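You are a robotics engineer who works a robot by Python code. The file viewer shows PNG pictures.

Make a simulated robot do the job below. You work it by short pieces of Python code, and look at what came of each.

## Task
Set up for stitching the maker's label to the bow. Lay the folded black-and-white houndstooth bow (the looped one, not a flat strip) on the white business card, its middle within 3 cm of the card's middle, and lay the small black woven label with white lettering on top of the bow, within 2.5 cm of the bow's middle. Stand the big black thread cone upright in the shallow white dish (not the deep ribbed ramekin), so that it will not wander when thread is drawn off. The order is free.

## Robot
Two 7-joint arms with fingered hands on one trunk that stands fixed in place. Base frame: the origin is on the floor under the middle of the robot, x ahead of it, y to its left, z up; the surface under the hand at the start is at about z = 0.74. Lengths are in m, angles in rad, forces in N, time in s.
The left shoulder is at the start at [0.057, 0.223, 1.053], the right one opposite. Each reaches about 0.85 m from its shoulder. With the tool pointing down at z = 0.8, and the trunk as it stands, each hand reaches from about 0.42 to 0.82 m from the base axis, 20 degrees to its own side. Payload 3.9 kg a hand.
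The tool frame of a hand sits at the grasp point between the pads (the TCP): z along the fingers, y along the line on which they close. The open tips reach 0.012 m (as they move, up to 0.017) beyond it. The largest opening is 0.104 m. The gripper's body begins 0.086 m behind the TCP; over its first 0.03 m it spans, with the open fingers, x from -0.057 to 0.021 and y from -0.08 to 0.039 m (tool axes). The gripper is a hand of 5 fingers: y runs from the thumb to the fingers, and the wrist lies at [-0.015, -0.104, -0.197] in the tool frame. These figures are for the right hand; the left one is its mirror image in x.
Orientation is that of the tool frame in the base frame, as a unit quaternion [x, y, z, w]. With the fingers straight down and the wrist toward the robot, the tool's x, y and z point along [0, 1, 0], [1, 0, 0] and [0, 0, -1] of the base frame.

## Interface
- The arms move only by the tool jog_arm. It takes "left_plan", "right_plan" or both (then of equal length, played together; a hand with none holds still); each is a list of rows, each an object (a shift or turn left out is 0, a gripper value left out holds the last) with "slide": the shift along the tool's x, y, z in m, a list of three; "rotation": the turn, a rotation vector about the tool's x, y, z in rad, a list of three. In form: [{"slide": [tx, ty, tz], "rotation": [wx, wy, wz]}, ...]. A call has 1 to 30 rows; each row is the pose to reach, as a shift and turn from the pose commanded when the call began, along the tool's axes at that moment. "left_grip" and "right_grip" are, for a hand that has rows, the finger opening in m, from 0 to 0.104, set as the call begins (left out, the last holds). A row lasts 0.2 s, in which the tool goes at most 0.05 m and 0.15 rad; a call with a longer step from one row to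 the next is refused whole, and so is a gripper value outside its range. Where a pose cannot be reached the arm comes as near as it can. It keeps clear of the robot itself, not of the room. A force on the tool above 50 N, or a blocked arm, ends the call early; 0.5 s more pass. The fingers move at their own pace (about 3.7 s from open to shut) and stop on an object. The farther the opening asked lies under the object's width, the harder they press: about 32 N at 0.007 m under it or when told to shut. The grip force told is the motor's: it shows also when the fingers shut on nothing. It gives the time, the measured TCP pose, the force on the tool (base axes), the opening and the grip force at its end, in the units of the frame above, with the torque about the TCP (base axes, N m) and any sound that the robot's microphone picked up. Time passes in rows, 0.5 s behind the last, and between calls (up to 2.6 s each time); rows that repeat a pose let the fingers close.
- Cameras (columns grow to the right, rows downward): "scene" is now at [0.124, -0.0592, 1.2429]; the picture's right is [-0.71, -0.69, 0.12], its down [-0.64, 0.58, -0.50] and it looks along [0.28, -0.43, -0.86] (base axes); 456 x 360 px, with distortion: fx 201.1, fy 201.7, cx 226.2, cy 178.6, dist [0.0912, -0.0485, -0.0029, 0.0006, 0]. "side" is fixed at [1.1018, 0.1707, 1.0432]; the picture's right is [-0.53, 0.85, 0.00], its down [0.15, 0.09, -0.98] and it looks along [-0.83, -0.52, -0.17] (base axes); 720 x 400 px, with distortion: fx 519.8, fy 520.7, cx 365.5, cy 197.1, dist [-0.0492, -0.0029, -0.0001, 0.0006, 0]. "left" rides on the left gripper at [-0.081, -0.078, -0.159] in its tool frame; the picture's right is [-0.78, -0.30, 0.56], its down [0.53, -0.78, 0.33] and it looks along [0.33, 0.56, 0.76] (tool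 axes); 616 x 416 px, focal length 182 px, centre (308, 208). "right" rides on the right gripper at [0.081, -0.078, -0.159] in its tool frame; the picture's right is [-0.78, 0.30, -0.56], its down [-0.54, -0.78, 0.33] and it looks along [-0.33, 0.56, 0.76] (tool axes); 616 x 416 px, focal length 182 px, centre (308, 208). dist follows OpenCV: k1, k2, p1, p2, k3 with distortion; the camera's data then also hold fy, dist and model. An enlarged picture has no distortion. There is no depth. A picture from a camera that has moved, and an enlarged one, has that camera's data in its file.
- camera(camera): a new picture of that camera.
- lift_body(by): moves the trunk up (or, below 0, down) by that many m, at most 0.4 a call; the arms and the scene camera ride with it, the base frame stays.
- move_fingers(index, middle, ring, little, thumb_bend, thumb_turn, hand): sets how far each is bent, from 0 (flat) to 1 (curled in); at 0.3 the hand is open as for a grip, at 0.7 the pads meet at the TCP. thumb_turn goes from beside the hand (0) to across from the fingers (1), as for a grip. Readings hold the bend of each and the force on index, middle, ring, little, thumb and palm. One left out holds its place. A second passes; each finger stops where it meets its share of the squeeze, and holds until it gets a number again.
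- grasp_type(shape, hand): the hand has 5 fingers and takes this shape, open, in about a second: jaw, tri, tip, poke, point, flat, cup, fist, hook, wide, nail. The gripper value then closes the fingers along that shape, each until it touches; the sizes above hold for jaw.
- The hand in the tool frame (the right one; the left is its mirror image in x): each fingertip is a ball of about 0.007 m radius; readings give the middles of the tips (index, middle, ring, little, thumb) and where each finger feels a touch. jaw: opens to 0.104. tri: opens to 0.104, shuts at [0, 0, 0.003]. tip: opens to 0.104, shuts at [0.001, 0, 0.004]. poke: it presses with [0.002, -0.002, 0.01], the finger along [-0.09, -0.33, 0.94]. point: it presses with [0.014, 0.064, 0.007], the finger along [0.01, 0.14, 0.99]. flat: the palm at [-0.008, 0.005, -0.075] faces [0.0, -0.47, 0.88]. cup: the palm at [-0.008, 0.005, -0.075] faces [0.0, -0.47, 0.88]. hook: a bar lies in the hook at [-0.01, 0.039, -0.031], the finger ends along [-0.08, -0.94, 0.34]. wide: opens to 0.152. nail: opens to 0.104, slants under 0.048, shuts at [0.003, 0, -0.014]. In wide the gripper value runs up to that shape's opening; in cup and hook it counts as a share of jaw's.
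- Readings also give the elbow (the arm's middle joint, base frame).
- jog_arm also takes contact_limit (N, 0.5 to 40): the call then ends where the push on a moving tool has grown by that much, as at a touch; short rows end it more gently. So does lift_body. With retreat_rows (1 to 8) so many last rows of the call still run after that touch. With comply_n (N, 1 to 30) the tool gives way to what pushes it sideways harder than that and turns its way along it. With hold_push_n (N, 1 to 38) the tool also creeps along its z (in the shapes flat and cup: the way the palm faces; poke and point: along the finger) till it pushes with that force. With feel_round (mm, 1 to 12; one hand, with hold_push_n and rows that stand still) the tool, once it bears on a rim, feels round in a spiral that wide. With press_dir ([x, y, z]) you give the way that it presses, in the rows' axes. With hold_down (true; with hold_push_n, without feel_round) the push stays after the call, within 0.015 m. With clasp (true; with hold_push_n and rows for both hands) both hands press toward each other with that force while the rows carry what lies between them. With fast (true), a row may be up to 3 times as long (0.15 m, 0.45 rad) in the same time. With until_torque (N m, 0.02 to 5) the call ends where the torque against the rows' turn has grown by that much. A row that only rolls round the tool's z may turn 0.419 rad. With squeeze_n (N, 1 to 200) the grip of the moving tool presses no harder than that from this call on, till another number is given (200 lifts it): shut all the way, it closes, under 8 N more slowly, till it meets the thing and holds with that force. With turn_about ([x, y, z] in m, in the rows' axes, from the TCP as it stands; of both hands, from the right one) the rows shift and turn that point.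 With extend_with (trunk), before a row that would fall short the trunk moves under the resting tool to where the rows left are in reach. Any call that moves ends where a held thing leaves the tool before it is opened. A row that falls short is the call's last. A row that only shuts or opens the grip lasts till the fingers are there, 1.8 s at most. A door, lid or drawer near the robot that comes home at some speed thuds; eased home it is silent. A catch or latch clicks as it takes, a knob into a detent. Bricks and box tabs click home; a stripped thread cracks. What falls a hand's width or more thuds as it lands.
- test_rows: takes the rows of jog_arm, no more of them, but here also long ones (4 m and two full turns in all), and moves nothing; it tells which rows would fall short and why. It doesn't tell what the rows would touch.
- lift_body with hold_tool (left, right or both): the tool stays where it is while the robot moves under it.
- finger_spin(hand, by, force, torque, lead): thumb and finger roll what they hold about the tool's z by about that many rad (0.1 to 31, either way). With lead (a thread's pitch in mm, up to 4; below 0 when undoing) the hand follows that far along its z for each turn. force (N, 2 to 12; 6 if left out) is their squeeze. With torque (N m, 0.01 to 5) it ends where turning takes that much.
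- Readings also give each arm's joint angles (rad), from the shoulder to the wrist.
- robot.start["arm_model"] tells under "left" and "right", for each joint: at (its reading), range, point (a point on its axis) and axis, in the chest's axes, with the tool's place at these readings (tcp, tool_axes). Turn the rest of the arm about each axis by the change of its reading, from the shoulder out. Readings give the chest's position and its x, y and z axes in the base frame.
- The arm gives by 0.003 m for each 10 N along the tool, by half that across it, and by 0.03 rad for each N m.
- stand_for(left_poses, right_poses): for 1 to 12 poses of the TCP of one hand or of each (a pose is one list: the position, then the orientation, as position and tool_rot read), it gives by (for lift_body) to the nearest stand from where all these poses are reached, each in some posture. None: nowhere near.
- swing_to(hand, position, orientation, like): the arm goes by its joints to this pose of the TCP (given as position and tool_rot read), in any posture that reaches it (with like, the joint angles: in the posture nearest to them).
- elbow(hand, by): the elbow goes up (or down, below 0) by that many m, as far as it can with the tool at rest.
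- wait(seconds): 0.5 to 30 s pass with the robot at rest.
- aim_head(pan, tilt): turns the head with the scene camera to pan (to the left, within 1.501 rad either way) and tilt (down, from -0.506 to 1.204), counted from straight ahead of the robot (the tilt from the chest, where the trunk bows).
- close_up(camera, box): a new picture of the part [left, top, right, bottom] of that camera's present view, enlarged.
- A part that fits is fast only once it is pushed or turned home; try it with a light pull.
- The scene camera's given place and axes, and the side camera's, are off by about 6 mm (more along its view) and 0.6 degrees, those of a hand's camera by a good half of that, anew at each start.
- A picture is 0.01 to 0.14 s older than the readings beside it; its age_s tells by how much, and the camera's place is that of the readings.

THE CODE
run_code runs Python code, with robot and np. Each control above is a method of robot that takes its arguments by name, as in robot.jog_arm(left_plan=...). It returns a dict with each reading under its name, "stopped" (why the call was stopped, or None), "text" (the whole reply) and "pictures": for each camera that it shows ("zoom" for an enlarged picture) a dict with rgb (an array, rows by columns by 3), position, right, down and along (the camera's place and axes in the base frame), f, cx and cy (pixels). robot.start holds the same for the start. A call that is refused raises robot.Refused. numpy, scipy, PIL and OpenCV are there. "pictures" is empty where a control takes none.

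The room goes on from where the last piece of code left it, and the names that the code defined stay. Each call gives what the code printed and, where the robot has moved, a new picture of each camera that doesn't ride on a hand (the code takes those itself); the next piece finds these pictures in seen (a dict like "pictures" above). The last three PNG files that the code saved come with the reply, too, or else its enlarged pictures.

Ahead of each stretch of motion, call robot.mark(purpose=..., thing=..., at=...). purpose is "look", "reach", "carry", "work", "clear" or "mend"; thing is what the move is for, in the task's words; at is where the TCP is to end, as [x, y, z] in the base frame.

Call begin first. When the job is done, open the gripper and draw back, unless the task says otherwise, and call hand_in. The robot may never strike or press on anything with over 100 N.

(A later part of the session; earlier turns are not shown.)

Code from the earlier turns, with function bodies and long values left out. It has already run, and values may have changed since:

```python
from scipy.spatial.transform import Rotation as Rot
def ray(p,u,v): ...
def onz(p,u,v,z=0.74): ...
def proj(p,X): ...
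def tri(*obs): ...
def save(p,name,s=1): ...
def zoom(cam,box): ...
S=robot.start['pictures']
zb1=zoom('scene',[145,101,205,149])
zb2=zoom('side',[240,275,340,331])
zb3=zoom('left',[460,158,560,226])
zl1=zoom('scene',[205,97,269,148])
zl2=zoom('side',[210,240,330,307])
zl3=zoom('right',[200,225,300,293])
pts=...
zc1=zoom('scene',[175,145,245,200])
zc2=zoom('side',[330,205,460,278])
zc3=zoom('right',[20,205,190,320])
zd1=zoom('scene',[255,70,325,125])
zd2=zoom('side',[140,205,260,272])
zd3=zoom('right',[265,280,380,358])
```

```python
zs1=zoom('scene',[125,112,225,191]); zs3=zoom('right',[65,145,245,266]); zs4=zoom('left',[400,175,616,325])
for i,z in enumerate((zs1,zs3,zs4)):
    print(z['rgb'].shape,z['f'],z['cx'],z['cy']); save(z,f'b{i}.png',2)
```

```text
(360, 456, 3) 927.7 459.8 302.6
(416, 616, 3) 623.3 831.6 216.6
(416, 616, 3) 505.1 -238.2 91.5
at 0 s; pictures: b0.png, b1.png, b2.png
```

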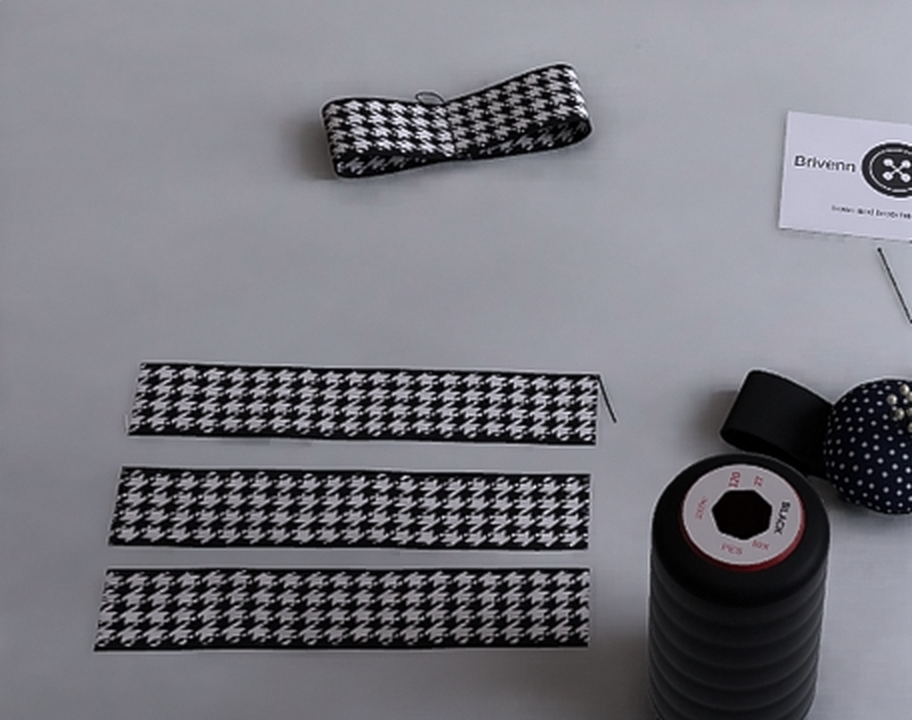

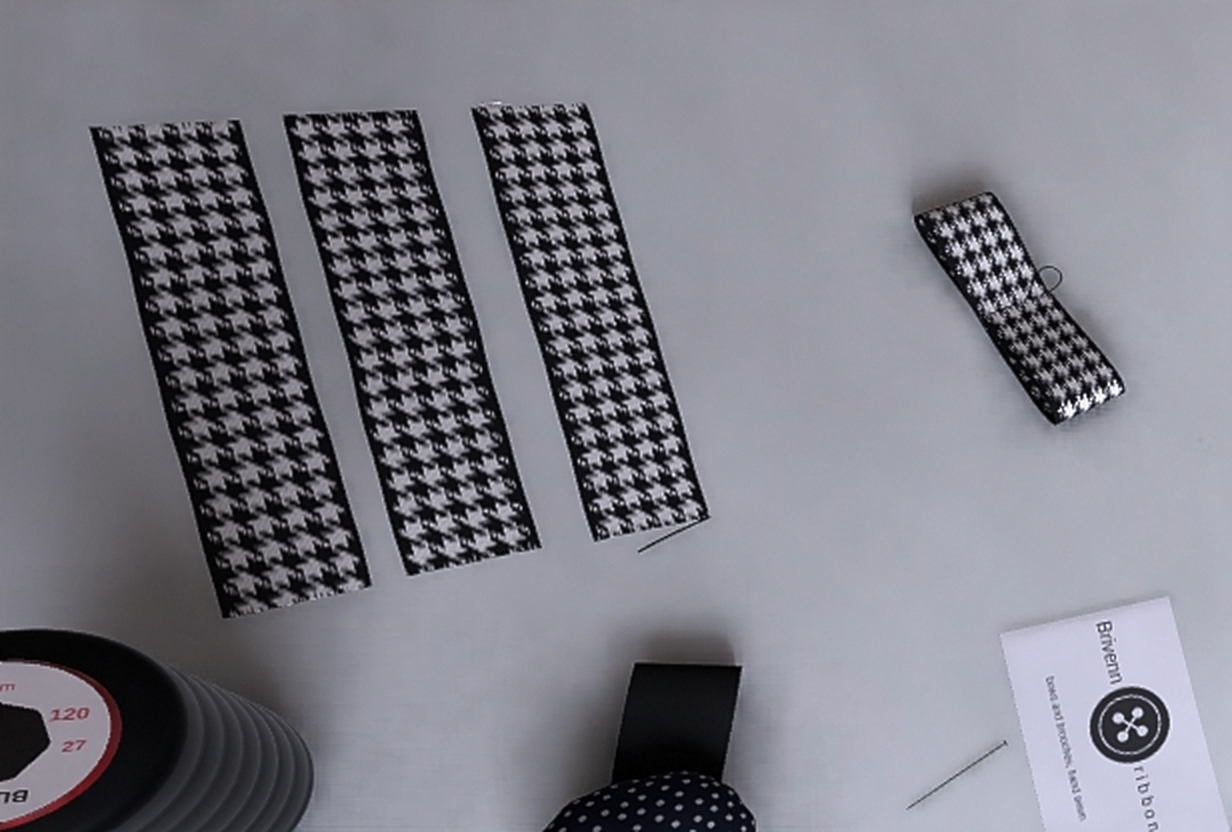

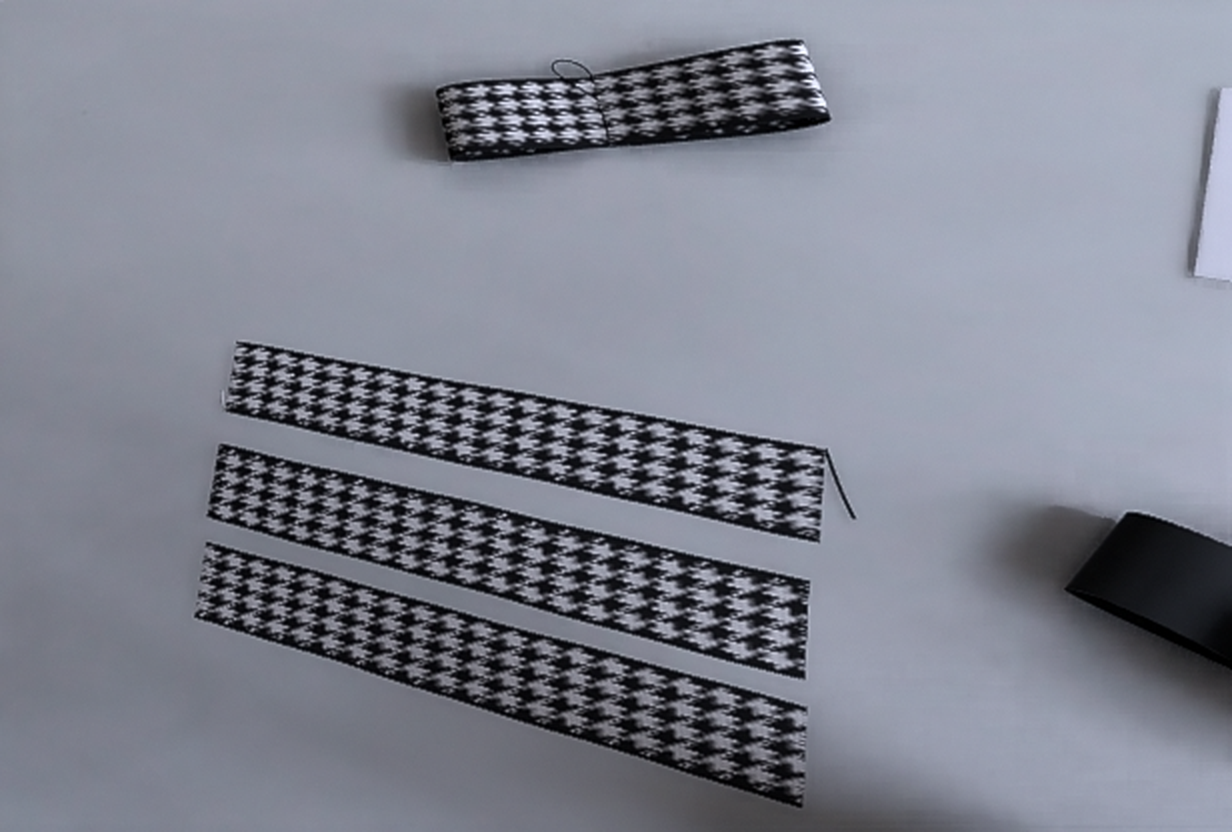

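```python
from scipy.optimize import least_squares
for c,L in dict(scene=[zb1,zl1,zc1,zd1,zs1],side=[zb2,zl2,zc2,zd2],right=[zl3,zc3,zd3,zs3],left=[zb3,zs4]).items():
    for p in L: p['cam']=c
for c in S: S[c]['cam']=c
def zoom(cam,box):
    p=robot.close_up(camera=cam,box=[int(round(b)) for b in box])['pictures']['zoom']; p['cam']=cam; return p
def pic(cam):
    p=robot.camera(camera=cam)['pictures'][cam]; p['cam']=cam; return p
OBS={k:[(p,u/2,v/2) for p,u,v in o] for k,o in pts.items()}
def add(k,*o,s=2): OBS.setdefault(k,[]).extend([(p,u/s,v/s) for p,u,v in o])
add('card_TL',(zs4,1220,88)); add('card_BL',(zs4,1194,276))
add('s1_TL',(zs1,141,363),(zs3,587,103),(zs4,236,341))
add('s1_TR',(zs1,598,376),(zs3,708,517),(zs4,826,449))
add('s1_BR',(zs1,595,445),(zs3,595,541),(zs4,820,542))
add('s2_TL',(zs1,122,466),(zs3,416,110),(zs4,219,444))
add('s2_BL',(zs1,109,545),(zs3,283,115),(zs4,208,517))
add('s2_TR',(zs1,590,474),(zs3,541,547),(zs4,809,580))
add('s2_BR',(zs1,587,549),(zs3,409,575),(zs4,805,679))
add('s3_TL',(zs1,107,569),(zs3,240,120),(zs4,206,542))
add('s3_BL',(zs1,94,650),(zs3,89,127),(zs4,195,617))
add('s3_TR',(zs1,589,568),(zs3,372,586),(zs4,806,708))
add('s3_BR',(zs1,587,646),(zs3,223,618),(zs4,802,808))
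add('cone_top',(zc1,415,310),(zc2,818,190),(zc3,308,351))
add('dish_c',(zd1,429,388),(zd3,576,390))
add('pinhead',(zl1,240,598),(zl2,1134,402),(zl3,150,345))
add('bow_wfar',(zb1,331,248),(zb2,452,340),(zb3,378,281),s=1.5)
add('bow_wnear',(zb1,344,313),(zb2,628,304),(zb3,403,391),s=1.5)
FLAT={k:(0.0008 if k[0] in 'cl' else 0.0006) for k in OBS if k.startswith(('card','lab','s1','s2','s3'))}
CAMS=['scene','side','right','left']
CAL={c:np.zeros(6) for c in CAMS}
def fix(p,cal=None):
    d=(cal or CAL)[p['cam']]
    Rm=np.array([p['right'],p['down'],p['along']]).T
    U,_,Vt=np.linalg.svd(Rm);Rm=U@Vt
    q=dict(p); q['position']=np.array(p['position'])+Rm@d[:3]
    R2=Rm@Rot.from_rotvec(d[3:]).as_matrix()
    q['right'],q['down'],q['along']=R2.T
    return q
KNOWN={}
def bundle(zprior=(0.74,0.005),verbose=True):
    global CAL,P3,ZT
    keys=list(OBS); X0=np.array([tri(*OBS[k])[0] if len(OBS[k])>1 else KNOWN[k][0] for k in keys])
    def res(x):
        cal={c:x[6*i:6*i+6] for i,c in enumerate(CAMS)}; zt=x[24]; X=x[25:].reshape(-1,3); r=[]
        cache={}
        for k,P in zip(keys,X):
            for p,u,v in OBS[k]:
                if id(p) not in cache: cache[id(p)]=fix(p,cal)
                q=cache[id(p)]
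                dist=np.linalg.norm(P-q['position'])
                sig=np.hypot(0.8,0.0003*p['f']/dist)
                r+=list((proj(q,P)-[u,v])/sig)
        n=len(r)
        for k,P in zip(keys,X):
            if k in FLAT: r.append((P[2]-zt-FLAT[k])/0.0004)
            if k in KNOWN: r+=list((P-KNOWN[k][0])/KNOWN[k][1])
        for c in CAMS:
            s=1 if c in('scene','side') else 0.55
            r+=list(cal[c][:3]/(s*np.array([0.0035,0.0035,0.006])))+list(cal[c][3:]/(s*0.0065))
        r.append((zt-zprior[0])/zprior[1]); res.n=n
        return np.array(r)
    sol=least_squares(res,np.r_[np.concatenate([CAL[c] for c in CAMS]),0.74,X0.ravel()],x_scale=0.001)
    x=sol.x; CAL={c:x[6*i:6*i+6] for i,c in enumerate(CAMS)}; ZT=x[24]; P3=dict(zip(keys,x[25:].reshape(-1,3)))
    sd=np.sqrt(np.diag(np.linalg.inv(sol.jac.T@sol.jac)))
    print('rms',np.sqrt(np.mean(sol.fun[:res.n]**2)),'max',np.abs(sol.fun[:res.n]).max(),'ZT',ZT,sd[24])
    for c in CAMS: print(c,CAL[c])
    if verbose:
        for i,k in enumerate(keys): print(k,P3[k],sd[25+3*i:28+3*i])
bundle()
```

```text
rms 0.3197839277492803 max 1.1765127903219743 ZT 0.7398031518051281 0.002569429919554195
scene [ 0.0036  0.0022  0.0094 -0.0071 -0.0025 -0.0056]
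side [ 0.0024  0.0006  0.001   0.0002  0.0031 -0.0011]
right [-0.0001 -0.0006  0.0012 -0.001   0.0011 -0.0004]
left [-0.001  -0.0011 -0.002   0.0041  0.0002  0.0014]
card_TL [ 0.4577 -0.4211  0.7406] [0.0018 0.0019 0.0026]
card_TR [ 0.3958 -0.4794  0.741 ] [0.0019 0.0021 0.0026]
card_BR [ 0.3582 -0.4393  0.7408] [0.0018 0.0019 0.0026]
card_BL [ 0.42   -0.3811  0.7406] [0.0018 0.0018 0.0026]
lab_TL [ 0.427  -0.5593  0.7406] [0.0019 0.0024 0.0026]
lab_TR [ 0.3874 -0.5957  0.7406] [0.002  0.0026 0.0026]
lab_BR [ 0.3783 -0.5856  0.7405] [0.0019 0.0026 0.0026]
lab_BL [ 0.4178 -0.5492  0.7404] [0.0019 0.0024 0.0026]
s1_TL [ 0.5081 -0.1881  0.7404] [0.0019 0.0016 0.0026]
s1_TR [ 0.4122 -0.293   0.7404] [0.0018 0.0016 0.0026]
s1_BR [ 0.3923 -0.2749  0.7403] [0.0017 0.0016 0.0026]
s2_TL [ 0.4787 -0.1617  0.7404] [0.0018 0.0016 0.0026]
s2_BL [ 0.4581 -0.1435  0.7404] [0.0018 0.0016 0.0026]
s2_TR [ 0.3848 -0.2661  0.7404] [0.0017 0.0016 0.0026]
s2_BR [ 0.3643 -0.2478  0.7404] [0.0017 0.0015 0.0026]
s3_TL [ 0.4512 -0.1383  0.7404] [0.0018 0.0016 0.0026]
s3_BL [ 0.4307 -0.1204  0.7405] [0.0018 0.0017 0.0026]
s3_TR [ 0.3585 -0.2434  0.7404] [0.0017 0.0015 0.0026]
s3_BR [ 0.3384 -0.2256  0.7404] [0.0017 0.0015 0.0026]
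cone_top [ 0.2988 -0.247   0.8376] [0.0017 0.0015 0.0023]
dish_c [ 0.3609 -0.7177  0.7486] [0.0021 0.0037 0.0031]
pinhead [ 0.3907 -0.4011  0.7402] [0.0018 0.0018 0.0026]
bow_wfar [ 0.5357 -0.3295  0.7415] [0.0019 0.0017 0.0025]
bow_wnear [ 0.5134 -0.3162  0.7426] [0.0019 0.0016 0.0025]
at 0 s; pictures: none, as the robot has not moved
```

```python
def onplane(p,u,v,P0,n):
    o,d=ray(fix(p),u,v); return o+d*((np.array(P0)-o)@n)/(d@n)
bw=(P3['bow_wfar']+P3['bow_wnear'])/2
ac=P3['bow_wfar']-P3['bow_wnear'];ac[2]=0;print('w',np.linalg.norm(ac));ac/=np.linalg.norm(ac); al=np.array([ac[1],-ac[0],0])
print(bw,ac,al,np.degrees(np.arctan2(ac[1],ac[0])))
print('near edge (scene)')
for u,v in [(190,315),(200,308),(230,304),(280,307),(344,314),(400,297),(450,278),(490,267),(508,273),(511,283),(495,297),(440,312),(344,321),(280,331),(210,341),(194,334)]:
    X=onplane(zb1,u/1.5,v/1.5,P3['bow_wnear'],ac); print((u,v),round((X-bw)@al,4),round(X[2]-ZT,4))
print('far edge(side)')
for u,v in [(356,177),(346,200),(356,250),(400,300),(452,345),(500,349),(540,362),(567,395),(565,440),(530,425)]:
    X=onplane(zb2,u/1.5,v/1.5,P3['bow_wfar'],ac); print((u,v),round((X-bw)@al,4),round(X[2]-ZT,4))
# cone
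n=np.array(fix(zc2)['position'])-P3['cone_top'];n[2]=0;n/=np.linalg.norm(n)
for a,b in [((679,235),(959,235)),((672,450),(960,450)),((664,690),(961,690))]:
    A=onplane(zc2,a[0]/2,a[1]/2,P3['cone_top'],n);B=onplane(zc2,b[0]/2,b[1]/2,P3['cone_top'],n);print('cone',(A+B)/2,np.linalg.norm(A-B))
# dish rim & floor circles
def fitcircle(obs,x0):
    def r(x):
        return [np.linalg.norm(onz(fix(p),u/2,v/2,x[2])[:2]-x[:2])-x[3] for p,u,v in obs]
    s=least_squares(r,x0);return s.x,np.abs(s.fun).max()
rim=[(zd1,263,310),(zd1,400,214),(zd1,642,385),(zd1,520,481),(zd1,330,420),(zd1,580,283),(zd2,404,378),(zd2,1025,335),(zd2,800,278),(zd2,600,425),(zd3,429,420),(zd3,600,674),(zd3,784,400),(zd3,720,215),(zd3,720,600)]
print('rim',fitcircle(rim,[0.36,-0.72,0.765,0.055]))
fl=[(zd1,327,370),(zd1,410,312),(zd1,538,405),(zd1,470,464),(zd1,500,347),(zd2,750,392),(zd2,620,405),(zd3,477,410),(zd3,580,255),(zd3,676,390),(zd3,570,545)]
print('floor',fitcircle(fl,[0.36,-0.72,0.745,0.035]))
zt=zoom('side',[212,248,252,272]);save(zt,'b0.png',1.5)
zt2=zoom('side',[60,120,280,260]);save(zt2,'b1.png',2)
zt3=zoom('scene',[270,0,420,120]);save(zt3,'b2.png',2)
```

```text
w 0.02593219247129735
[ 0.5246 -0.3229  0.7421] [ 0.8592 -0.5116  0.    ] [-0.5116 -0.8592  0.    ] -30.768149730872533
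near edge (scene)
(190, 315) -0.0405 0.0085
(200, 308) -0.0375 0.0107
(230, 304) -0.0296 0.0111
(280, 307) -0.0167 0.0079
(344, 314) 0.0001 0.0026
(400, 297) 0.0157 0.0069
(450, 278) 0.0298 0.0121
(490, 267) 0.041 0.0147
(508, 273) 0.0459 0.0117
(511, 283) 0.0466 0.0077
(495, 297) 0.0419 0.0029
(440, 312) 0.0263 -0.0007
(344, 321) -0.0002 -0.0001
(280, 331) -0.0178 -0.0013
(210, 341) -0.0368 -0.0023
(194, 334) -0.0405 0.0011
far edge(side)
(356, 177) 0.0462 0.0111
(346, 200) 0.0518 0.0056
(356, 250) 0.0474 -0.0008
(400, 300) 0.0257 -0.0012
(452, 345) 0.0013 0.0007
(500, 349) -0.0206 0.008
(540, 362) -0.0379 0.0124
(567, 395) -0.049 0.0117
(565, 440) -0.0477 0.0047
(530, 425) -0.033 0.0014
cone [ 0.2987 -0.2469  0.83  ] 0.04557533253579012
cone [ 0.2987 -0.2468  0.7937] 0.04720029096117783
cone [ 0.2987 -0.2468  0.7527] 0.04905312605248576
rim (array([ 0.3602, -0.7175,  0.7647,  0.0546]), np.float64(0.0009983766234051492))
floor (array([ 0.3605, -0.7197,  0.7482,  0.0313]), np.float64(0.0007609976784569913))
at 0 s; pictures: b0.png, b1.png, b2.png
```

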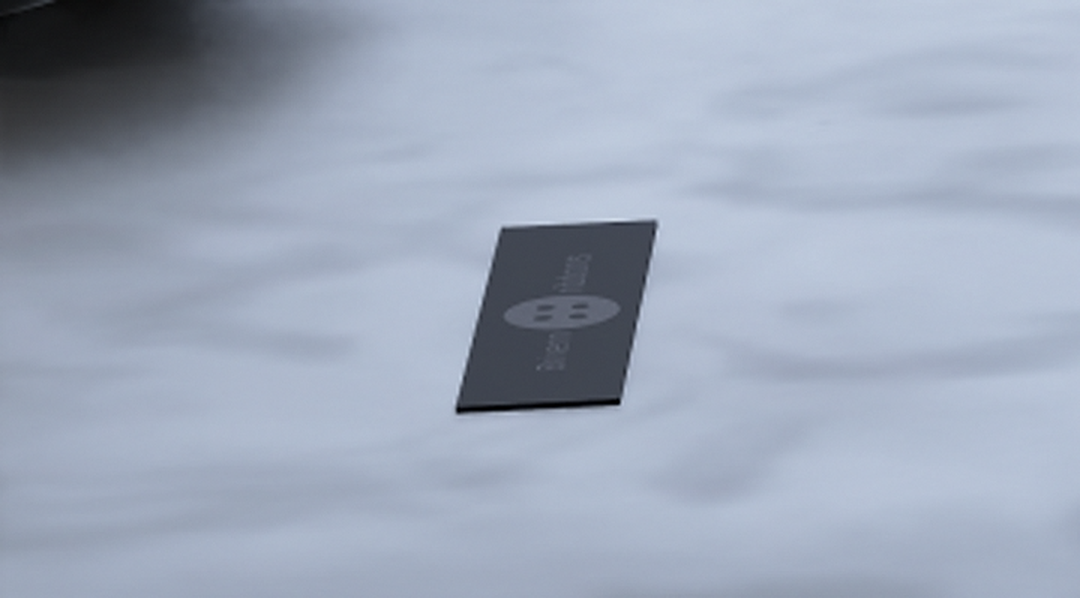

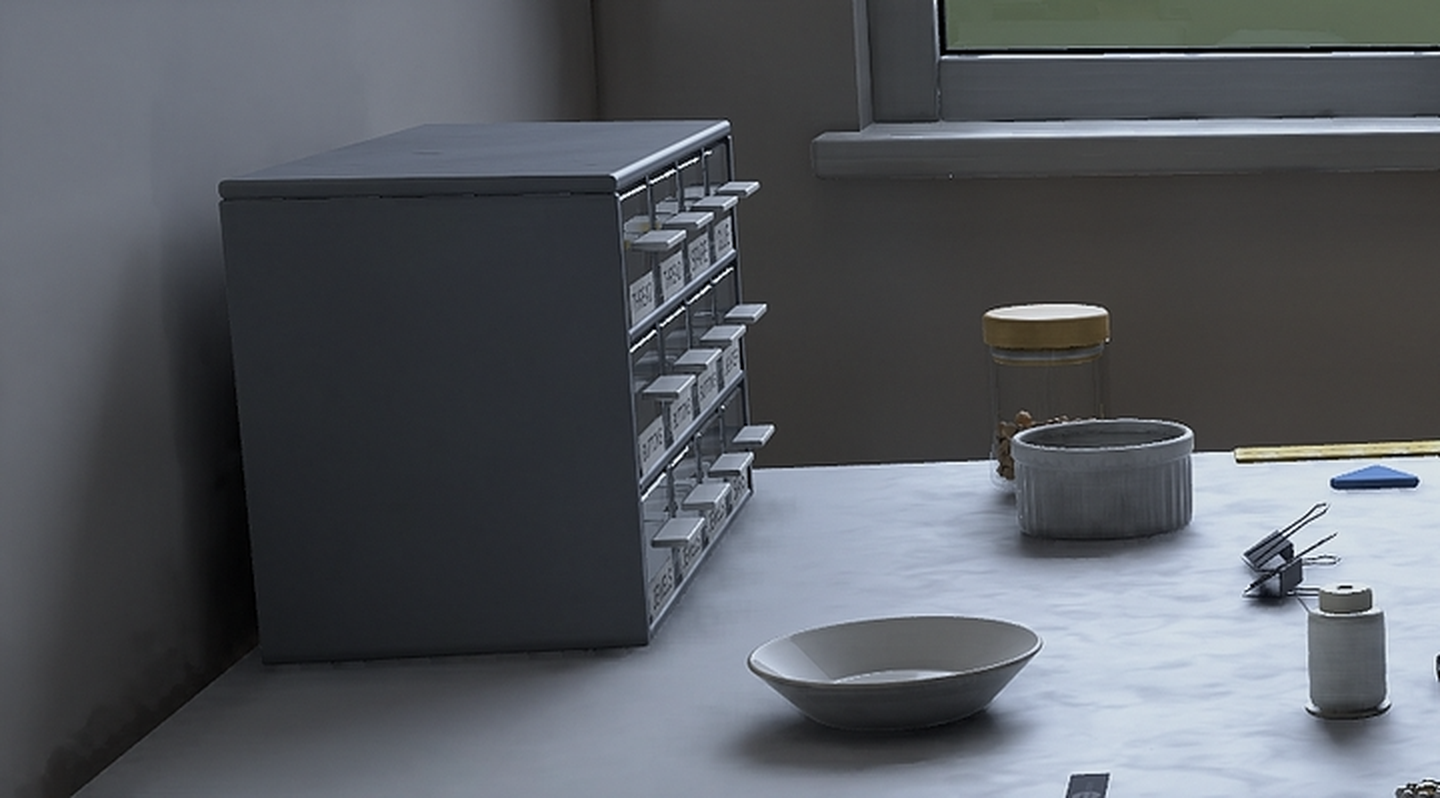

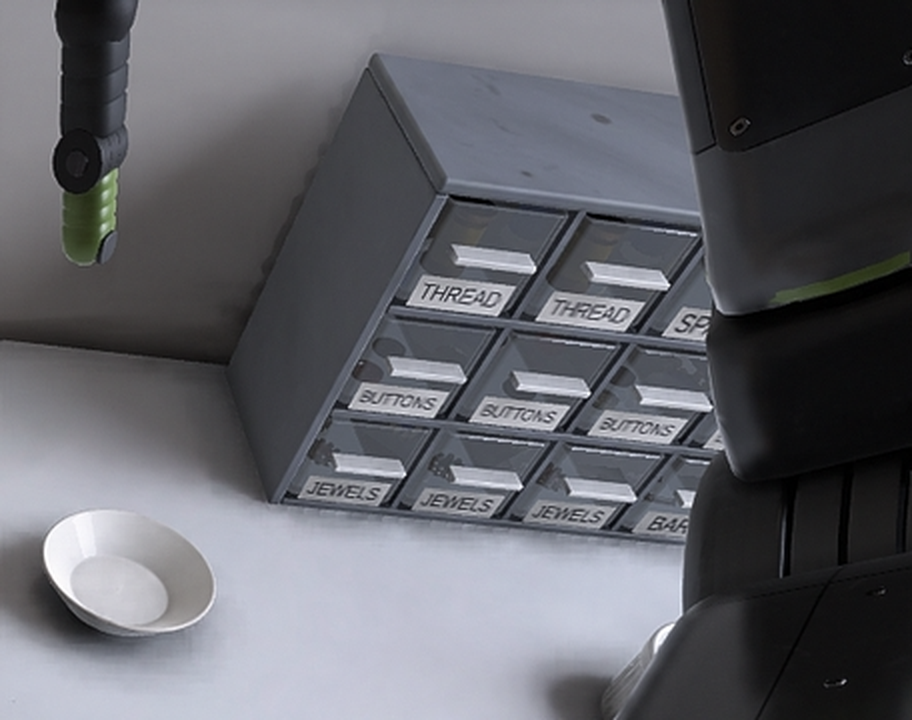

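```python
for nm,a,b in [('cab_bot',(zt2,647,645),(zt3,272,503)),('cab_top',(zt2,614,176),(zt3,443,185)),('cab_back',(zt2,264,663),(zt3,228,370))]:
    print(nm,tri((fix(a[0]),a[1]/2,a[2]/2),(fix(b[0]),b[1]/2,b[2]/2)))
print('spool top',tri((fix(zt2),1346/2,587/2),(fix(S['right']),392/1.5,523/1.5)))
def RY(yaw,pitch=0,roll=0):
    # tool down, y along azimuth yaw (deg); pitch>0 tips the fingers forward (toward +y)
    a=np.radians(yaw); y=np.array([np.cos(a),np.sin(a),0]); z=np.array([0,0,-1.]); x=np.cross(y,z)
    return Rot.from_matrix(np.array([x,y,z]).T)*Rot.from_rotvec([-np.radians(pitch),0,0])*Rot.from_rotvec([0,np.radians(roll),0])
def pose(p,R): return [float(v) for v in list(p)+list(R.as_quat())]
CONE=np.array([0.2987,-0.2469]);DISH=np.array([0.3605,-0.718])
for nm,p in [('cone',[*CONE,0.81]),('coneup',[*CONE,0.88]),('dish',[*DISH,0.818]),('dishup',[*DISH,0.88])]:
    for yaw in (30,0,-20,-45,-60,-75,-90):
        r=robot.stand_for(right_poses=[pose(p,RY(yaw))]); print(nm,yaw,r.get('by'),r['text'][:100].replace('\n',' '))
```

```text
cab_bot (array([ 0.3483, -0.8902,  0.7407]), [0.0004425966223043267, 0.0004425966223042261])
cab_top (array([ 0.3492, -0.8876,  0.9386]), [0.001194450854094975, 0.0011944508540953642])
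cab_back (array([ 0.4542, -0.9948,  0.7424]), [0.0014772990343115018, 0.001477299034311457])
spool top (array([ 0.2648, -0.5717,  0.7887]), [0.00024059840790502856, 0.0002405984079049141])
cone 30 0.1 by: 0.1
cone 0 0.2 by: 0.2
cone -20 0.2 by: 0.2
cone -45 0.1 by: 0.1
cone -60 0.1 by: 0.1
cone -75 0.1 by: 0.1
cone -90 0.0 by: 0.0
coneup 30 0.2 by: 0.2
coneup 0 0.2 by: 0.2
coneup -20 0.2 by: 0.2
coneup -45 0.2 by: 0.2
coneup -60 0.1 by: 0.1
coneup -75 0.1 by: 0.1
coneup -90 0.0 by: 0.0
dish 30 -0.1 by: -0.1
dish 0 -0.1 by: -0.1
dish -20 -0.1 by: -0.1
dish -45 0.0 by: 0.0
dish -60 0.0 by: 0.0
dish -75 0.0 by: 0.0
dish -90 0.0 by: 0.0
dishup 30 None by: None
dishup 0 0.0 by: 0.0
dishup -20 0.0 by: 0.0
dishup -45 0.0 by: 0.0
dishup -60 0.0 by: 0.0
dishup -75 0.0 by: 0.0
dishup -90 0.0 by: 0.0
at 0 s; pictures: scene, side
```

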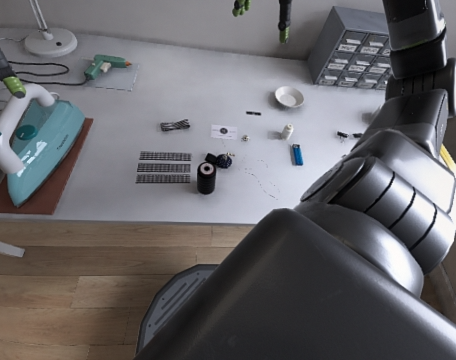

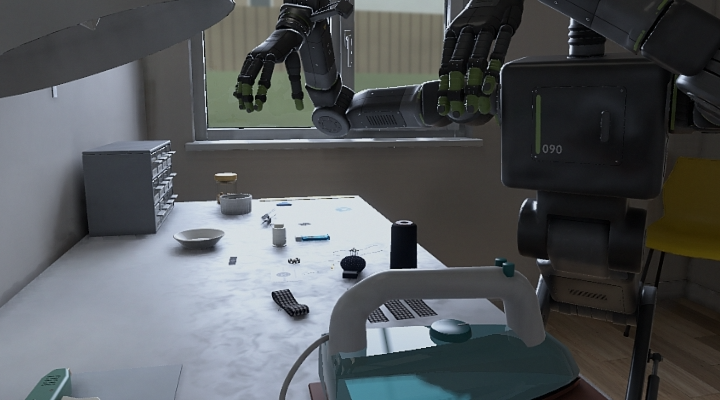

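```python
AM=robot.start['arm_model']['right']
ST=dict(robot.start)
def upd(r):
    for k,v in r.items():
        if k not in('pictures',): ST[k]=v
    return r
def cur(): return np.array(ST['right_position'],float),Rot.from_quat(ST['right_tool_rot'])
def fk(q,st=None):
    st=st or ST
    Rm=np.eye(3);t=np.zeros(3);P=[]
    for i in range(7):
        a=np.array(AM['axis'][i]);a=a/np.linalg.norm(a);p=np.array(AM['point'][i])
        P.append(Rm@p+t)
        Ri=Rot.from_rotvec(a*(q[i]-AM['at'][i])).as_matrix()
        t=t+Rm@(p-Ri@p);Rm=Rm@Ri
    C=np.array(st['chest axes']).T;c=np.array(st['chest position'])
    return C@(Rm@np.array(AM['tcp'])+t)+c,Rot.from_matrix(C@Rm@np.array(AM['tool_axes']).T),np.array(P)@C.T+c
LO,HI=np.array(AM['range']).T
def ik(p,R,q0,w=0.01):
    def r(q):
        a,b,_=fk(q);return np.r_[(a-p)*10,(b*R.inv()).as_rotvec()*2,w*(q-q0)]
    s=least_squares(r,np.clip(q0,LO+1e-3,HI-1e-3),bounds=(LO,HI));return s.x,np.linalg.norm(s.fun[:3])/10,np.linalg.norm(s.fun[3:6])/2
q0=np.array(ST['right_joint angles']);print(fk(q0)[0],fk(q0)[2])
def rel(p,R,base=None):
    p0,R0=base or cur()
    return {'slide':[float(v) for v in R0.inv().apply(np.array(p)-p0)],'rotation':[float(v) for v in (R0.inv()*R).as_rotvec()]}
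def test(wps):
    return robot.test_rows(right_plan=[rel(*w) for w in wps])
for yaw,pitch in [(0,0),(-45,0),(-75,0),(-90,0),(45,0),(60,0),(-45,-20),(-20,-20),(-60,-15)]:
    R=RY(yaw,pitch)
    q,e,er=ik(np.array([*CONE,0.812]),R,q0)
    print(yaw,pitch,q,round(e,4),round(er,3),'elbow',fk(q)[2][3])
    print('   ',test([([*CONE,0.88],R),([*CONE,0.812],R)])['text'])
```

```text
[ 0.3834 -0.456   1.0433] [[ 0.0569 -0.1529  1.0537]
 [ 0.057  -0.2224  1.0537]
 [ 0.0581 -0.32    1.0428]
 [ 0.0751 -0.5493  1.0312]
 [ 0.1444 -0.537   1.1005]
 [ 0.2795 -0.4709  1.2408]
 [ 0.3125 -0.471   1.1968]]
0 0 [ 0.2915  0.6398  0.0947  2.5133 -2.3167  2.0071 -2.5918] 0.0422 0.221 elbow [ 0.1101 -0.4195  0.7967]
    right hand would fall short: row 1, 2 (row 1: joint 4 at its end (1 is at the shoulder); short by 0.118 m and 0.0 rad; the last pose is in reach with the trunk moved by 0.15 m; with extend_with the robot looks for a place from which the rows are in reach)
right fingertips at the last pose, as now bent (base frame): [[0.355, -0.241, 0.81], [0.356, -0.258, 0.809], [0.356, -0.275, 0.813], [0.354, -0.29, 0.832], [0.238, -0.247, 0.811]]
-45 0 [-0.896   2.4704  0.8134  2.5133 -1.8691  1.5809 -0.5589] 0.0316 0.169 elbow [ 0.2954 -0.4147  1.1716]
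    right hand would fall short: row 1, 2 (row 1: joint 4 at its end (1 is at the shoulder); short by 0.141 m and 0.401 rad; the last pose is in reach with the trunk moved by 0.1 m; with extend_with the robot looks for a place from which the rows are in reach)
right fingertips at the last pose, as now bent (base frame): [[0.343, -0.284, 0.81], [0.331, -0.296, 0.809], [0.319, -0.308, 0.813], [0.307, -0.318, 0.832], [0.256, -0.205, 0.81]]
-75 0 [ 1.8505  0.771  -1.9084  2.5133 -1.745   2.0071 -0.0811] 0.0075 0.041 elbow [ 0.3041 -0.4371  1.0758]
    right hand would fall short: row 1, 2 (row 1: joint 4 at its end (1 is at the shoulder); short by 0.143 m and 0.663 rad; the last pose is in reach with the trunk moved by 0.05 m; with extend_with the robot looks for a place from which the rows are in reach)
right fingertips at the last pose, as now bent (base frame): [[0.318, -0.301, 0.81], [0.302, -0.307, 0.809], [0.286, -0.311, 0.813], [0.271, -0.313, 0.832], [0.282, -0.19, 0.81]]
-90 0 [-0.8778  2.5656  0.8125  2.4773 -1.5232  1.5945  0.1462] 0.0 0.0 elbow [ 0.3079 -0.3886  1.1845]
    right hand would fall short: row 1, 2 (row 1: joint 4 at its end (1 is at the shoulder); short by 0.137 m and 0.768 rad; another posture of the arm reaches the last pose; with extend_with the robot looks for a place from which the rows are in reach)
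right fingertips at the last pose, as now bent (base frame): [[0.303, -0.305, 0.81], [0.286, -0.306, 0.809], [0.269, -0.306, 0.813], [0.254, -0.304, 0.832], [0.297, -0.188, 0.811]]
45 0 [-1.1519  1.4997  1.113   2.5133 -1.7835  0.8602 -3.002 ] 0.0139 0.059 elbow [ 0.0541 -0.5504  1.0438]
    right hand would fall short: row 1, 2 (row 1: joint 4, 7 at its end (1 is at the shoulder); short by 0.052 m and 0.157 rad; the last pose is in reach with the trunk moved by 0.05 m; with extend_with the robot looks for a place from which the rows are in reach)
right fingertips at the last pose, as now bent (base frame): [[0.334, -0.202, 0.81], [0.347, -0.213, 0.809], [0.359, -0.225, 0.813], [0.368, -0.237, 0.832], [0.256, -0.289, 0.811]]
60 0 [ 2.4929  1.435  -2.5656  2.5133 -1.8037  0.8176 -3.002 ] 0.0264 0.147 elbow [ 0.1085 -0.5455  1.0794]
    right hand would fall short: row 1, 2 (row 1: joint 6, 7 at its end (1 is at the shoulder); short by 0.15 m and 0.576 rad; another posture of the arm reaches the last pose; with extend_with the robot looks for a place from which the rows are in reach)
right fingertips at the last pose, as now bent (base frame): [[0.321, -0.194, 0.81], [0.336, -0.201, 0.809], [0.351, -0.21, 0.813], [0.363, -0.219, 0.832], [0.268, -0.298, 0.811]]
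-45 -20 [ 0.9466  1.0964 -0.7886  2.5133 -1.9579  2.0071 -1.1846] 0.0105 0.058 elbow [ 0.1814 -0.5073  0.9486]
    right hand would fall short: row 1, 2 (row 1: joint 4 at its end (1 is at the shoulder); short by 0.067 m and 0.192 rad; the last pose is in reach with the trunk moved by 0.05 m; with extend_with the robot looks for a place from which the rows are in reach)
right fingertips at the last pose, as now bent (base frame): [[0.34, -0.28, 0.79], [0.328, -0.293, 0.789], [0.317, -0.306, 0.793], [0.31, -0.32, 0.811], [0.258, -0.207, 0.831]]
-20 -20 [ 0.6664  1.0148 -0.4487  2.5133 -2.0401  2.0071 -1.7564] 0.0106 0.058 elbow [ 0.1596 -0.496   0.9044]
    right hand would fall short: row 1, 2 (row 1: joint 4 at its end (1 is at the shoulder); short by 0.056 m and 0.105 rad; the last pose is in reach with the trunk moved by 0.05 m; with extend_with the robot looks for a place from which the rows are in reach)
right fingertips at the last pose, as now bent (base frame): [[0.35, -0.26, 0.79], [0.345, -0.276, 0.789], [0.34, -0.292, 0.793], [0.339, -0.308, 0.811], [0.245, -0.228, 0.831]]
-60 -15 [-0.7405  2.2459  0.7104  2.5133 -1.7338  1.3978 -0.5982] 0.013 0.071 elbow [ 0.2353 -0.4699  1.1747]
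    right hand would fall short: row 1, 2 (row 1: joint 4 at its end (1 is at the shoulder); short by 0.094 m and 0.349 rad; the last pose is in reach with the trunk moved by 0.05 m; with extend_with the robot looks for a place from which the rows are in reach)
right fingertips at the last pose, as now bent (base frame): [[0.33, -0.292, 0.795], [0.316, -0.301, 0.794], [0.302, -0.31, 0.798], [0.29, -0.32, 0.816], [0.268, -0.197, 0.826]]
at 0 s; pictures: scene, side
```

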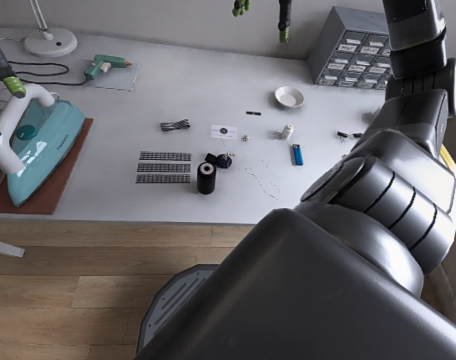

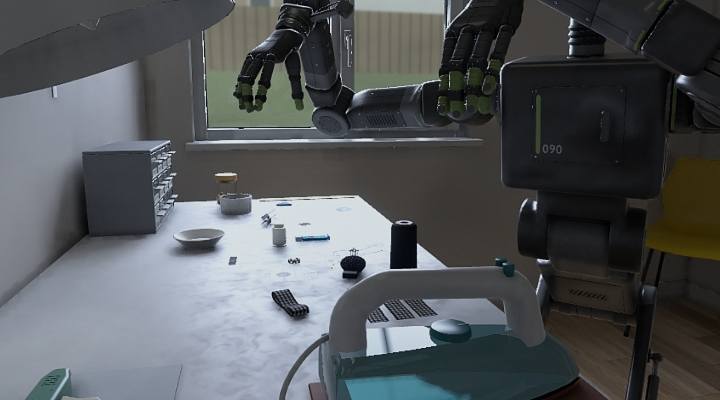

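```python
from scipy.spatial.transform import Slerp
def marg(q): return np.minimum(q-LO,HI-q)
def ik2(p,R,q0):
    def r(q):
        a,b,_=fk(q);m=marg(q)
        return np.r_[(a-p)*30,(b*R.inv()).as_rotvec()*6,0.02*(q-q0),0.15*np.maximum(0,0.35-m)]
    s=least_squares(r,np.clip(q0,LO+1e-3,HI-1e-3),bounds=(LO,HI),max_nfev=25);return s.x,np.linalg.norm(s.fun[:3])/30,np.linalg.norm(s.fun[3:6])/6
def follow(q,a,b,n=5):
    sl=Slerp([0,1],Rot.concatenate([a[1],b[1]]));w=0
    for t in np.linspace(0,1,n+1)[1:]:
        q,e,er=ik2(np.array(a[0])*(1-t)+np.array(b[0])*t,sl(t),q);w=max(w,e+er*0.1)
    return q,w
import time;t0=time.time()
for roll in (30,45,60):
  for yaw in (20,0,-20,-40):
    R=RY(yaw,0,roll)
    q,w=follow(q0,cur(),([*CONE,0.87],R),4); q2,w2=follow(q,([*CONE,0.87],R),([*CONE,0.81],R),1)
    print(roll,yaw,'z',R.apply([0,0,1]),round(w,4),round(marg(q).min(),2),'|',q2.round(2),round(w2,4),round(marg(q2).min(),2),'elb',fk(q2)[2][3].round(2),'wr',fk(q2)[2][5].round(2))
print(time.time()-t0)
```

```text
30 20 z [-0.171   0.4698 -0.866 ] 0.0 0.04 | [-0.42  0.92  0.57  2.43 -1.62  1.18 -2.9 ] 0.0001 0.08 elb [-0.03 -0.49  0.89] wr [ 0.24 -0.39  0.97]
30 0 z [ 0.     0.5   -0.866] 0.0274 0.0 | [-0.3   0.6   0.61  2.51 -1.88  1.4  -2.7 ] 0.0173 0.0 elb [-0.05 -0.42  0.81] wr [ 0.21 -0.38  0.97]
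30 -20 z [ 0.171   0.4698 -0.866 ] 0.0642 0.0 | [-0.11  0.25  0.68  2.51 -2.1   1.68 -2.67] 0.0533 0.0 elb [-0.01 -0.32  0.75] wr [ 0.2  -0.38  0.95]
30 -40 z [ 0.3214  0.383  -0.866 ] 0.0979 0.0 | [-0.21  0.35  0.58  2.51 -2.27  1.52 -2.33] 0.0903 0.0 elb [-0.04 -0.35  0.76] wr [ 0.21 -0.36  0.94]
45 20 z [-0.2418  0.6645 -0.7071] 0.0 0.18 | [-0.1   0.49  0.6   2.27 -1.57  1.66 -2.98] 0.0001 0.03 elb [-0.   -0.39  0.78] wr [ 0.25 -0.42  0.94]
45 0 z [ 0.      0.7071 -0.7071] 0.0036 0.0 | [-0.49  0.61  0.66  2.46 -1.68  1.15 -2.74] 0.0 0.06 elb [-0.09 -0.42  0.84] wr [ 0.19 -0.4   0.94]
45 -20 z [ 0.2418  0.6645 -0.7071] 0.0455 0.0 | [-0.34  0.19  0.74  2.51 -1.91  1.37 -2.7 ] 0.0268 0.0 elb [-0.08 -0.3   0.77] wr [ 0.16 -0.38  0.92]
45 -40 z [ 0.4545  0.5417 -0.7071] 0.0885 0.0 | [-0.49  0.02  0.68  2.51 -2.04  1.07 -2.68] 0.0638 0.0 elb [-0.13 -0.24  0.78] wr [ 0.13 -0.36  0.88]
60 20 z [-0.2962  0.8138 -0.5   ] 0.0 0.22 | [-0.07  0.41  0.62  2.12 -1.42  1.7  -2.97] 0.0001 0.03 elb [ 0.   -0.36  0.76] wr [ 0.26 -0.45  0.9 ]
60 0 z [ 0.     0.866 -0.5  ] 0.0 0.1 | [-0.26  0.27  0.74  2.31 -1.56  1.48 -2.86] 0.0 0.14 elb [-0.06 -0.32  0.76] wr [ 0.19 -0.43  0.9 ]
60 -20 z [ 0.2962  0.8138 -0.5   ] 0.022 0.0 | [-0.51  0.16  0.72  2.5  -1.75  1.12 -2.72] 0.0 0.01 elb [-0.13 -0.29  0.79] wr [ 0.14 -0.38  0.9 ]
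60 -40 z [ 0.5567  0.6634 -0.5   ] 0.0633 0.0 | [-0.72  0.1   0.55  2.51 -1.89  0.65 -2.68] 0.0316 0.0 elb [-0.18 -0.27  0.84] wr [ 0.11 -0.34  0.86]
1.3152422904968262
at 0 s; pictures: none, as the robot has not moved
```

```python
BOW=bw[:2]+al[:2]*0.001; CARD=np.mean([P3[k] for k in P3 if k.startswith('card')],0)[:2]; LAB=np.mean([P3[k] for k in P3 if k.startswith('lab')],0)[:2]
print(BOW,CARD,LAB)
print('edge',onz(fix(S['scene']),20,220),onz(fix(S['scene']),250,224))
flat=[pose([*BOW,0.745],RY(-31)),pose([*BOW,0.80],RY(-31)),pose([*CARD,0.745],RY(-47)),pose([*CARD,0.80],RY(-47)),pose([*LAB,0.745],RY(-47.5)),pose([*LAB,0.80],RY(-47.5))]
print('flat',robot.stand_for(right_poses=flat)['text'])
for i,f in enumerate(flat): print(i,robot.stand_for(right_poses=[f])['text'])
for cy,roll,dy in [(0,0,-60),(0,20,-60),(0,30,-60),(20,30,-60),(-20,20,-60),(10,15,-50),(-45,0,-60)]:
    cs=[pose([*CONE,0.812],RY(cy,0,roll)),pose([*CONE,0.865],RY(cy,0,roll))];ds=[pose([*DISH,0.818],RY(dy,0,roll)),pose([*DISH,0.88],RY(dy,0,roll))]
    print(cy,roll,dy,[robot.stand_for(right_poses=x)['by'] for x in (cs,cs+ds,cs+ds+flat)])
print(test([([*BOW,0.80],RY(-31)),([*BOW,0.745],RY(-31)),([*BOW,0.78],RY(-31)),([*CARD,0.78],RY(-47)),([*CARD,0.745],RY(-47)),([*LAB,0.78],RY(-47)),([*LAB,0.745],RY(-47))])['text'])
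q=q0;a=cur()
for b in [([*BOW,0.80],RY(-31)),([*BOW,0.745],RY(-31)),([*CARD,0.78],RY(-47)),([*CARD,0.745],RY(-47)),([*LAB,0.78],RY(-47)),([*LAB,0.745],RY(-47))]:
    q,w=follow(q,a,b);a=b;print(q.round(2),round(w,4),marg(q).min().round(2),fk(q)[2][3])
```

```text
[ 0.524  -0.3237] [ 0.4079 -0.4302] [ 0.4026 -0.5725]
edge [0.5115 0.1069 0.74  ] [ 0.1475 -0.2609  0.74  ]
flat by: 0.0
0 by: 0.0
1 by: 0.0
2 by: 0.0
3 by: 0.0
4 by: 0.0
5 by: 0.0
0 0 -60 [0.2, 0.2, 0.2]
0 20 -60 [0.2, 0.2, 0.2]
0 30 -60 [0.1, 0.1, 0.1]
20 30 -60 [0.0, 0.0, 0.0]
-20 20 -60 [0.2, 0.2, 0.2]
10 15 -50 [0.1, 0.1, 0.1]
-45 0 -60 [0.2, 0.2, 0.2]
every row is in reach
right fingertips at the last pose, as now bent (base frame): [[0.446, -0.611, 0.744], [0.434, -0.623, 0.743], [0.422, -0.635, 0.747], [0.41, -0.643, 0.766], [0.362, -0.529, 0.745]]
[-0.84  2.26  0.63  1.98 -2.17  1.04 -1.31] 0.0 0.31 [ 0.2482 -0.4683  1.1571]
[-0.94  2.34  0.54  1.93 -2.29  0.95 -1.14] 0.0 0.21 [ 0.2747 -0.451   1.1434]
[-0.4   1.84  0.14  2.23 -2.36  1.21 -1.25] 0.0 0.28 [ 0.1211 -0.5378  1.1181]
[-0.6   1.88  0.2   2.19 -2.45  1.14 -1.13] 0.0 0.32 [ 0.1436 -0.5327  1.1162]
[-0.01  2.02 -0.5   1.92 -2.25  0.65 -1.42] 0.0 0.55 [ 0.0966 -0.5223  1.181 ]
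[-0.06  1.9  -0.46  1.89 -2.36  0.7  -1.4 ] 0.0 0.51 [ 0.0965 -0.5353  1.1445]
at 0 s; pictures: scene, side
```

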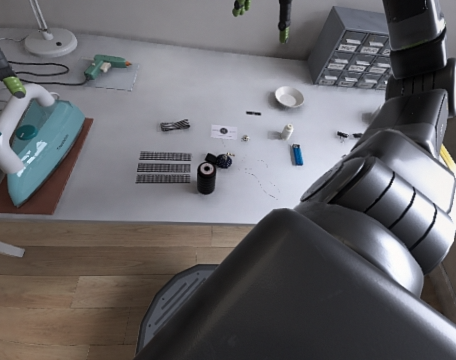

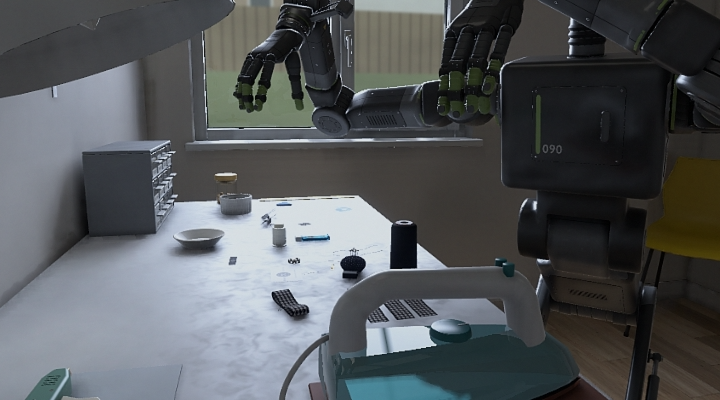

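```python
from math import comb
def path(ctrl,R1,vmax=0.04,wmax=0.11,nmin=2,base=None):
    """smooth Bezier from the present pose by the control points; eased ends"""
    p0,R0=base or cur(); C=np.array([p0]+[np.array(c,float) for c in ctrl]); k=len(C)-1
    T=np.linspace(0,1,400); B=sum(comb(k,i)*((1-T)**(k-i)*T**i)[:,None]*C[i] for i in range(k+1))
    L=np.r_[0,np.cumsum(np.linalg.norm(np.diff(B,axis=0),axis=1))]; ang=(R0.inv()*R1).magnitude()
    n=int(max(nmin,np.ceil(1.5*L[-1]/vmax),np.ceil(1.5*ang/wmax))); assert n<=30,n
    sl=Slerp([0,1],Rot.concatenate([R0,R1])); W=[]
    for t in np.linspace(0,1,n+1)[1:]:
        s=min(1,3*t*t-2*t**3)
        W.append((np.array([np.interp(s*L[-1],L,B[:,j]) for j in range(3)]),sl(s)))
    return W
def show(r):
    p,R=cur()
    print('stopped:',r['stopped'],'| t',ST['time_s'],'pos',p,'z-axis',R.apply([0,0,1]),'yaw',round(np.degrees(np.arctan2(*R.apply([0,1,0])[[1,0]])),1))
    print(' F',ST['right_force'],'T',ST['right_wrist_torque'],'gap',ST['right_finger_gap'],'gripF',ST['right_finger_force'],'ff',ST['right_finger forces'])
    T=np.array(ST['right_fingertips']); print(' tips tool',T.tolist()); print(' index',p+R.apply(T[0]),'thumb',p+R.apply(T[4]),'q',ST['right_joint angles'],'elbow',ST['right_elbow'])
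    ex=[l for l in r['text'].split('\n') if not l.startswith(('left_','time_s','right_position','right_tool_rot','right_force','right_wrist','right_finger','right_joint','right_elbow','chest','trunk','head','right_shape'))]
    print(' ',ex)
def go(W,**kw):
    r=upd(robot.jog_arm(right_plan=[rel(*w) for w in W],**kw)); show(r); return r
RB=RY(-30.8)
pre=np.array([*BOW,0.778])-RB.apply([0.003,0,0])
W=path([pre+[0,0,0.10],pre],RB); print(len(W),test(W)['text'])
robot.mark(purpose='reach',thing='folded houndstooth bow',at=[float(pre[0]),float(pre[1]),0.745])
show(upd(robot.grasp_type(shape='nail',hand='right')))
r=go(path([pre+[0,0,0.10],pre],RB),right_grip=0.037)
def around(cam,X,half,p=None):
    p=p or pic(cam); u,v=proj(fix(p),X); H,Wd=p['rgb'].shape[:2]; hv=half*H/Wd
    u=np.clip(u,half,Wd-half);v=np.clip(v,hv,H-hv)
    return zoom(cam,[u-half,v-hv,u+half,v+hv])
h1=around('right',[*BOW,0.755],70); s1=around('side',[*BOW,0.765],60); c1=around('scene',[*BOW,0.76],38)
save(h1,'b0.png',2);save(s1,'b1.png',2);save(c1,'b2.png',2)
```

```text
13 every row is in reach
right fingertips at the last pose, as now bent (base frame): [[0.574, -0.35, 0.777], [0.567, -0.366, 0.776], [0.558, -0.38, 0.78], [0.548, -0.392, 0.799], [0.471, -0.296, 0.777]]
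stopped: None | t 0.9 pos [ 0.3849 -0.4591  1.0412] z-axis [-0.0028  0.0028 -1.    ] yaw -0.1
 F [-0.2, -0.5, 1.0] T [0.0, 0.06, 0.0] gap 0.1029 gripF 0.2 ff [0.1, 0.0, 0.0, 0.1, 0.1, 0.1]
 tips tool [[0.0014, 0.0588, 0.0027], [-0.009, -0.0035, -0.0432], [-0.0247, -0.0081, -0.0501], [-0.0372, -0.008, -0.0555], [0.0002, -0.0589, 0.0021]]
 index [ 0.4437 -0.4578  1.0383] thumb [ 0.326  -0.4588  1.0393] q [0.265, 1.459, 0.67, 1.969, -1.611, 1.723, -2.812] elbow [0.0748, -0.5526, 1.0305]
  ['right_bend: [0.31, 0.9, 0.92, 0.92, 0.3, 0.97]']
stopped: None | t 4.6 pos [ 0.5234 -0.3257  0.778 ] z-axis [ 0.0002 -0.0045 -1.    ] yaw -30.5
 F [-0.8, 0.2, 0.7] T [-0.02, -0.02, -0.01] gap 0.0373 gripF 0.1 ff [0.0, 0.1, 0.1, 0.1, 0.1, 0.1]
 tips tool [[0.0022, 0.0256, -0.0139], [-0.0092, -0.0023, -0.0471], [-0.0254, -0.0071, -0.0555], [-0.0374, -0.0081, -0.0616], [0.001, -0.0268, -0.0153]]
 index [ 0.5466 -0.3367  0.792 ] thumb [ 0.5008 -0.3112  0.7932] q [-0.833, 2.309, 0.538, 1.99, -2.22, 0.984, -1.216] elbow [0.2555, -0.4587, 1.1626]
  ['right_bend: [0.66, 0.93, 0.95, 0.96, 0.45, 1.0]', "right joints allow a turn about the tool's z of: [1.396, -1.047]"]
at 5 s; pictures: scene, side, b0.png, b1.png, b2.png
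```

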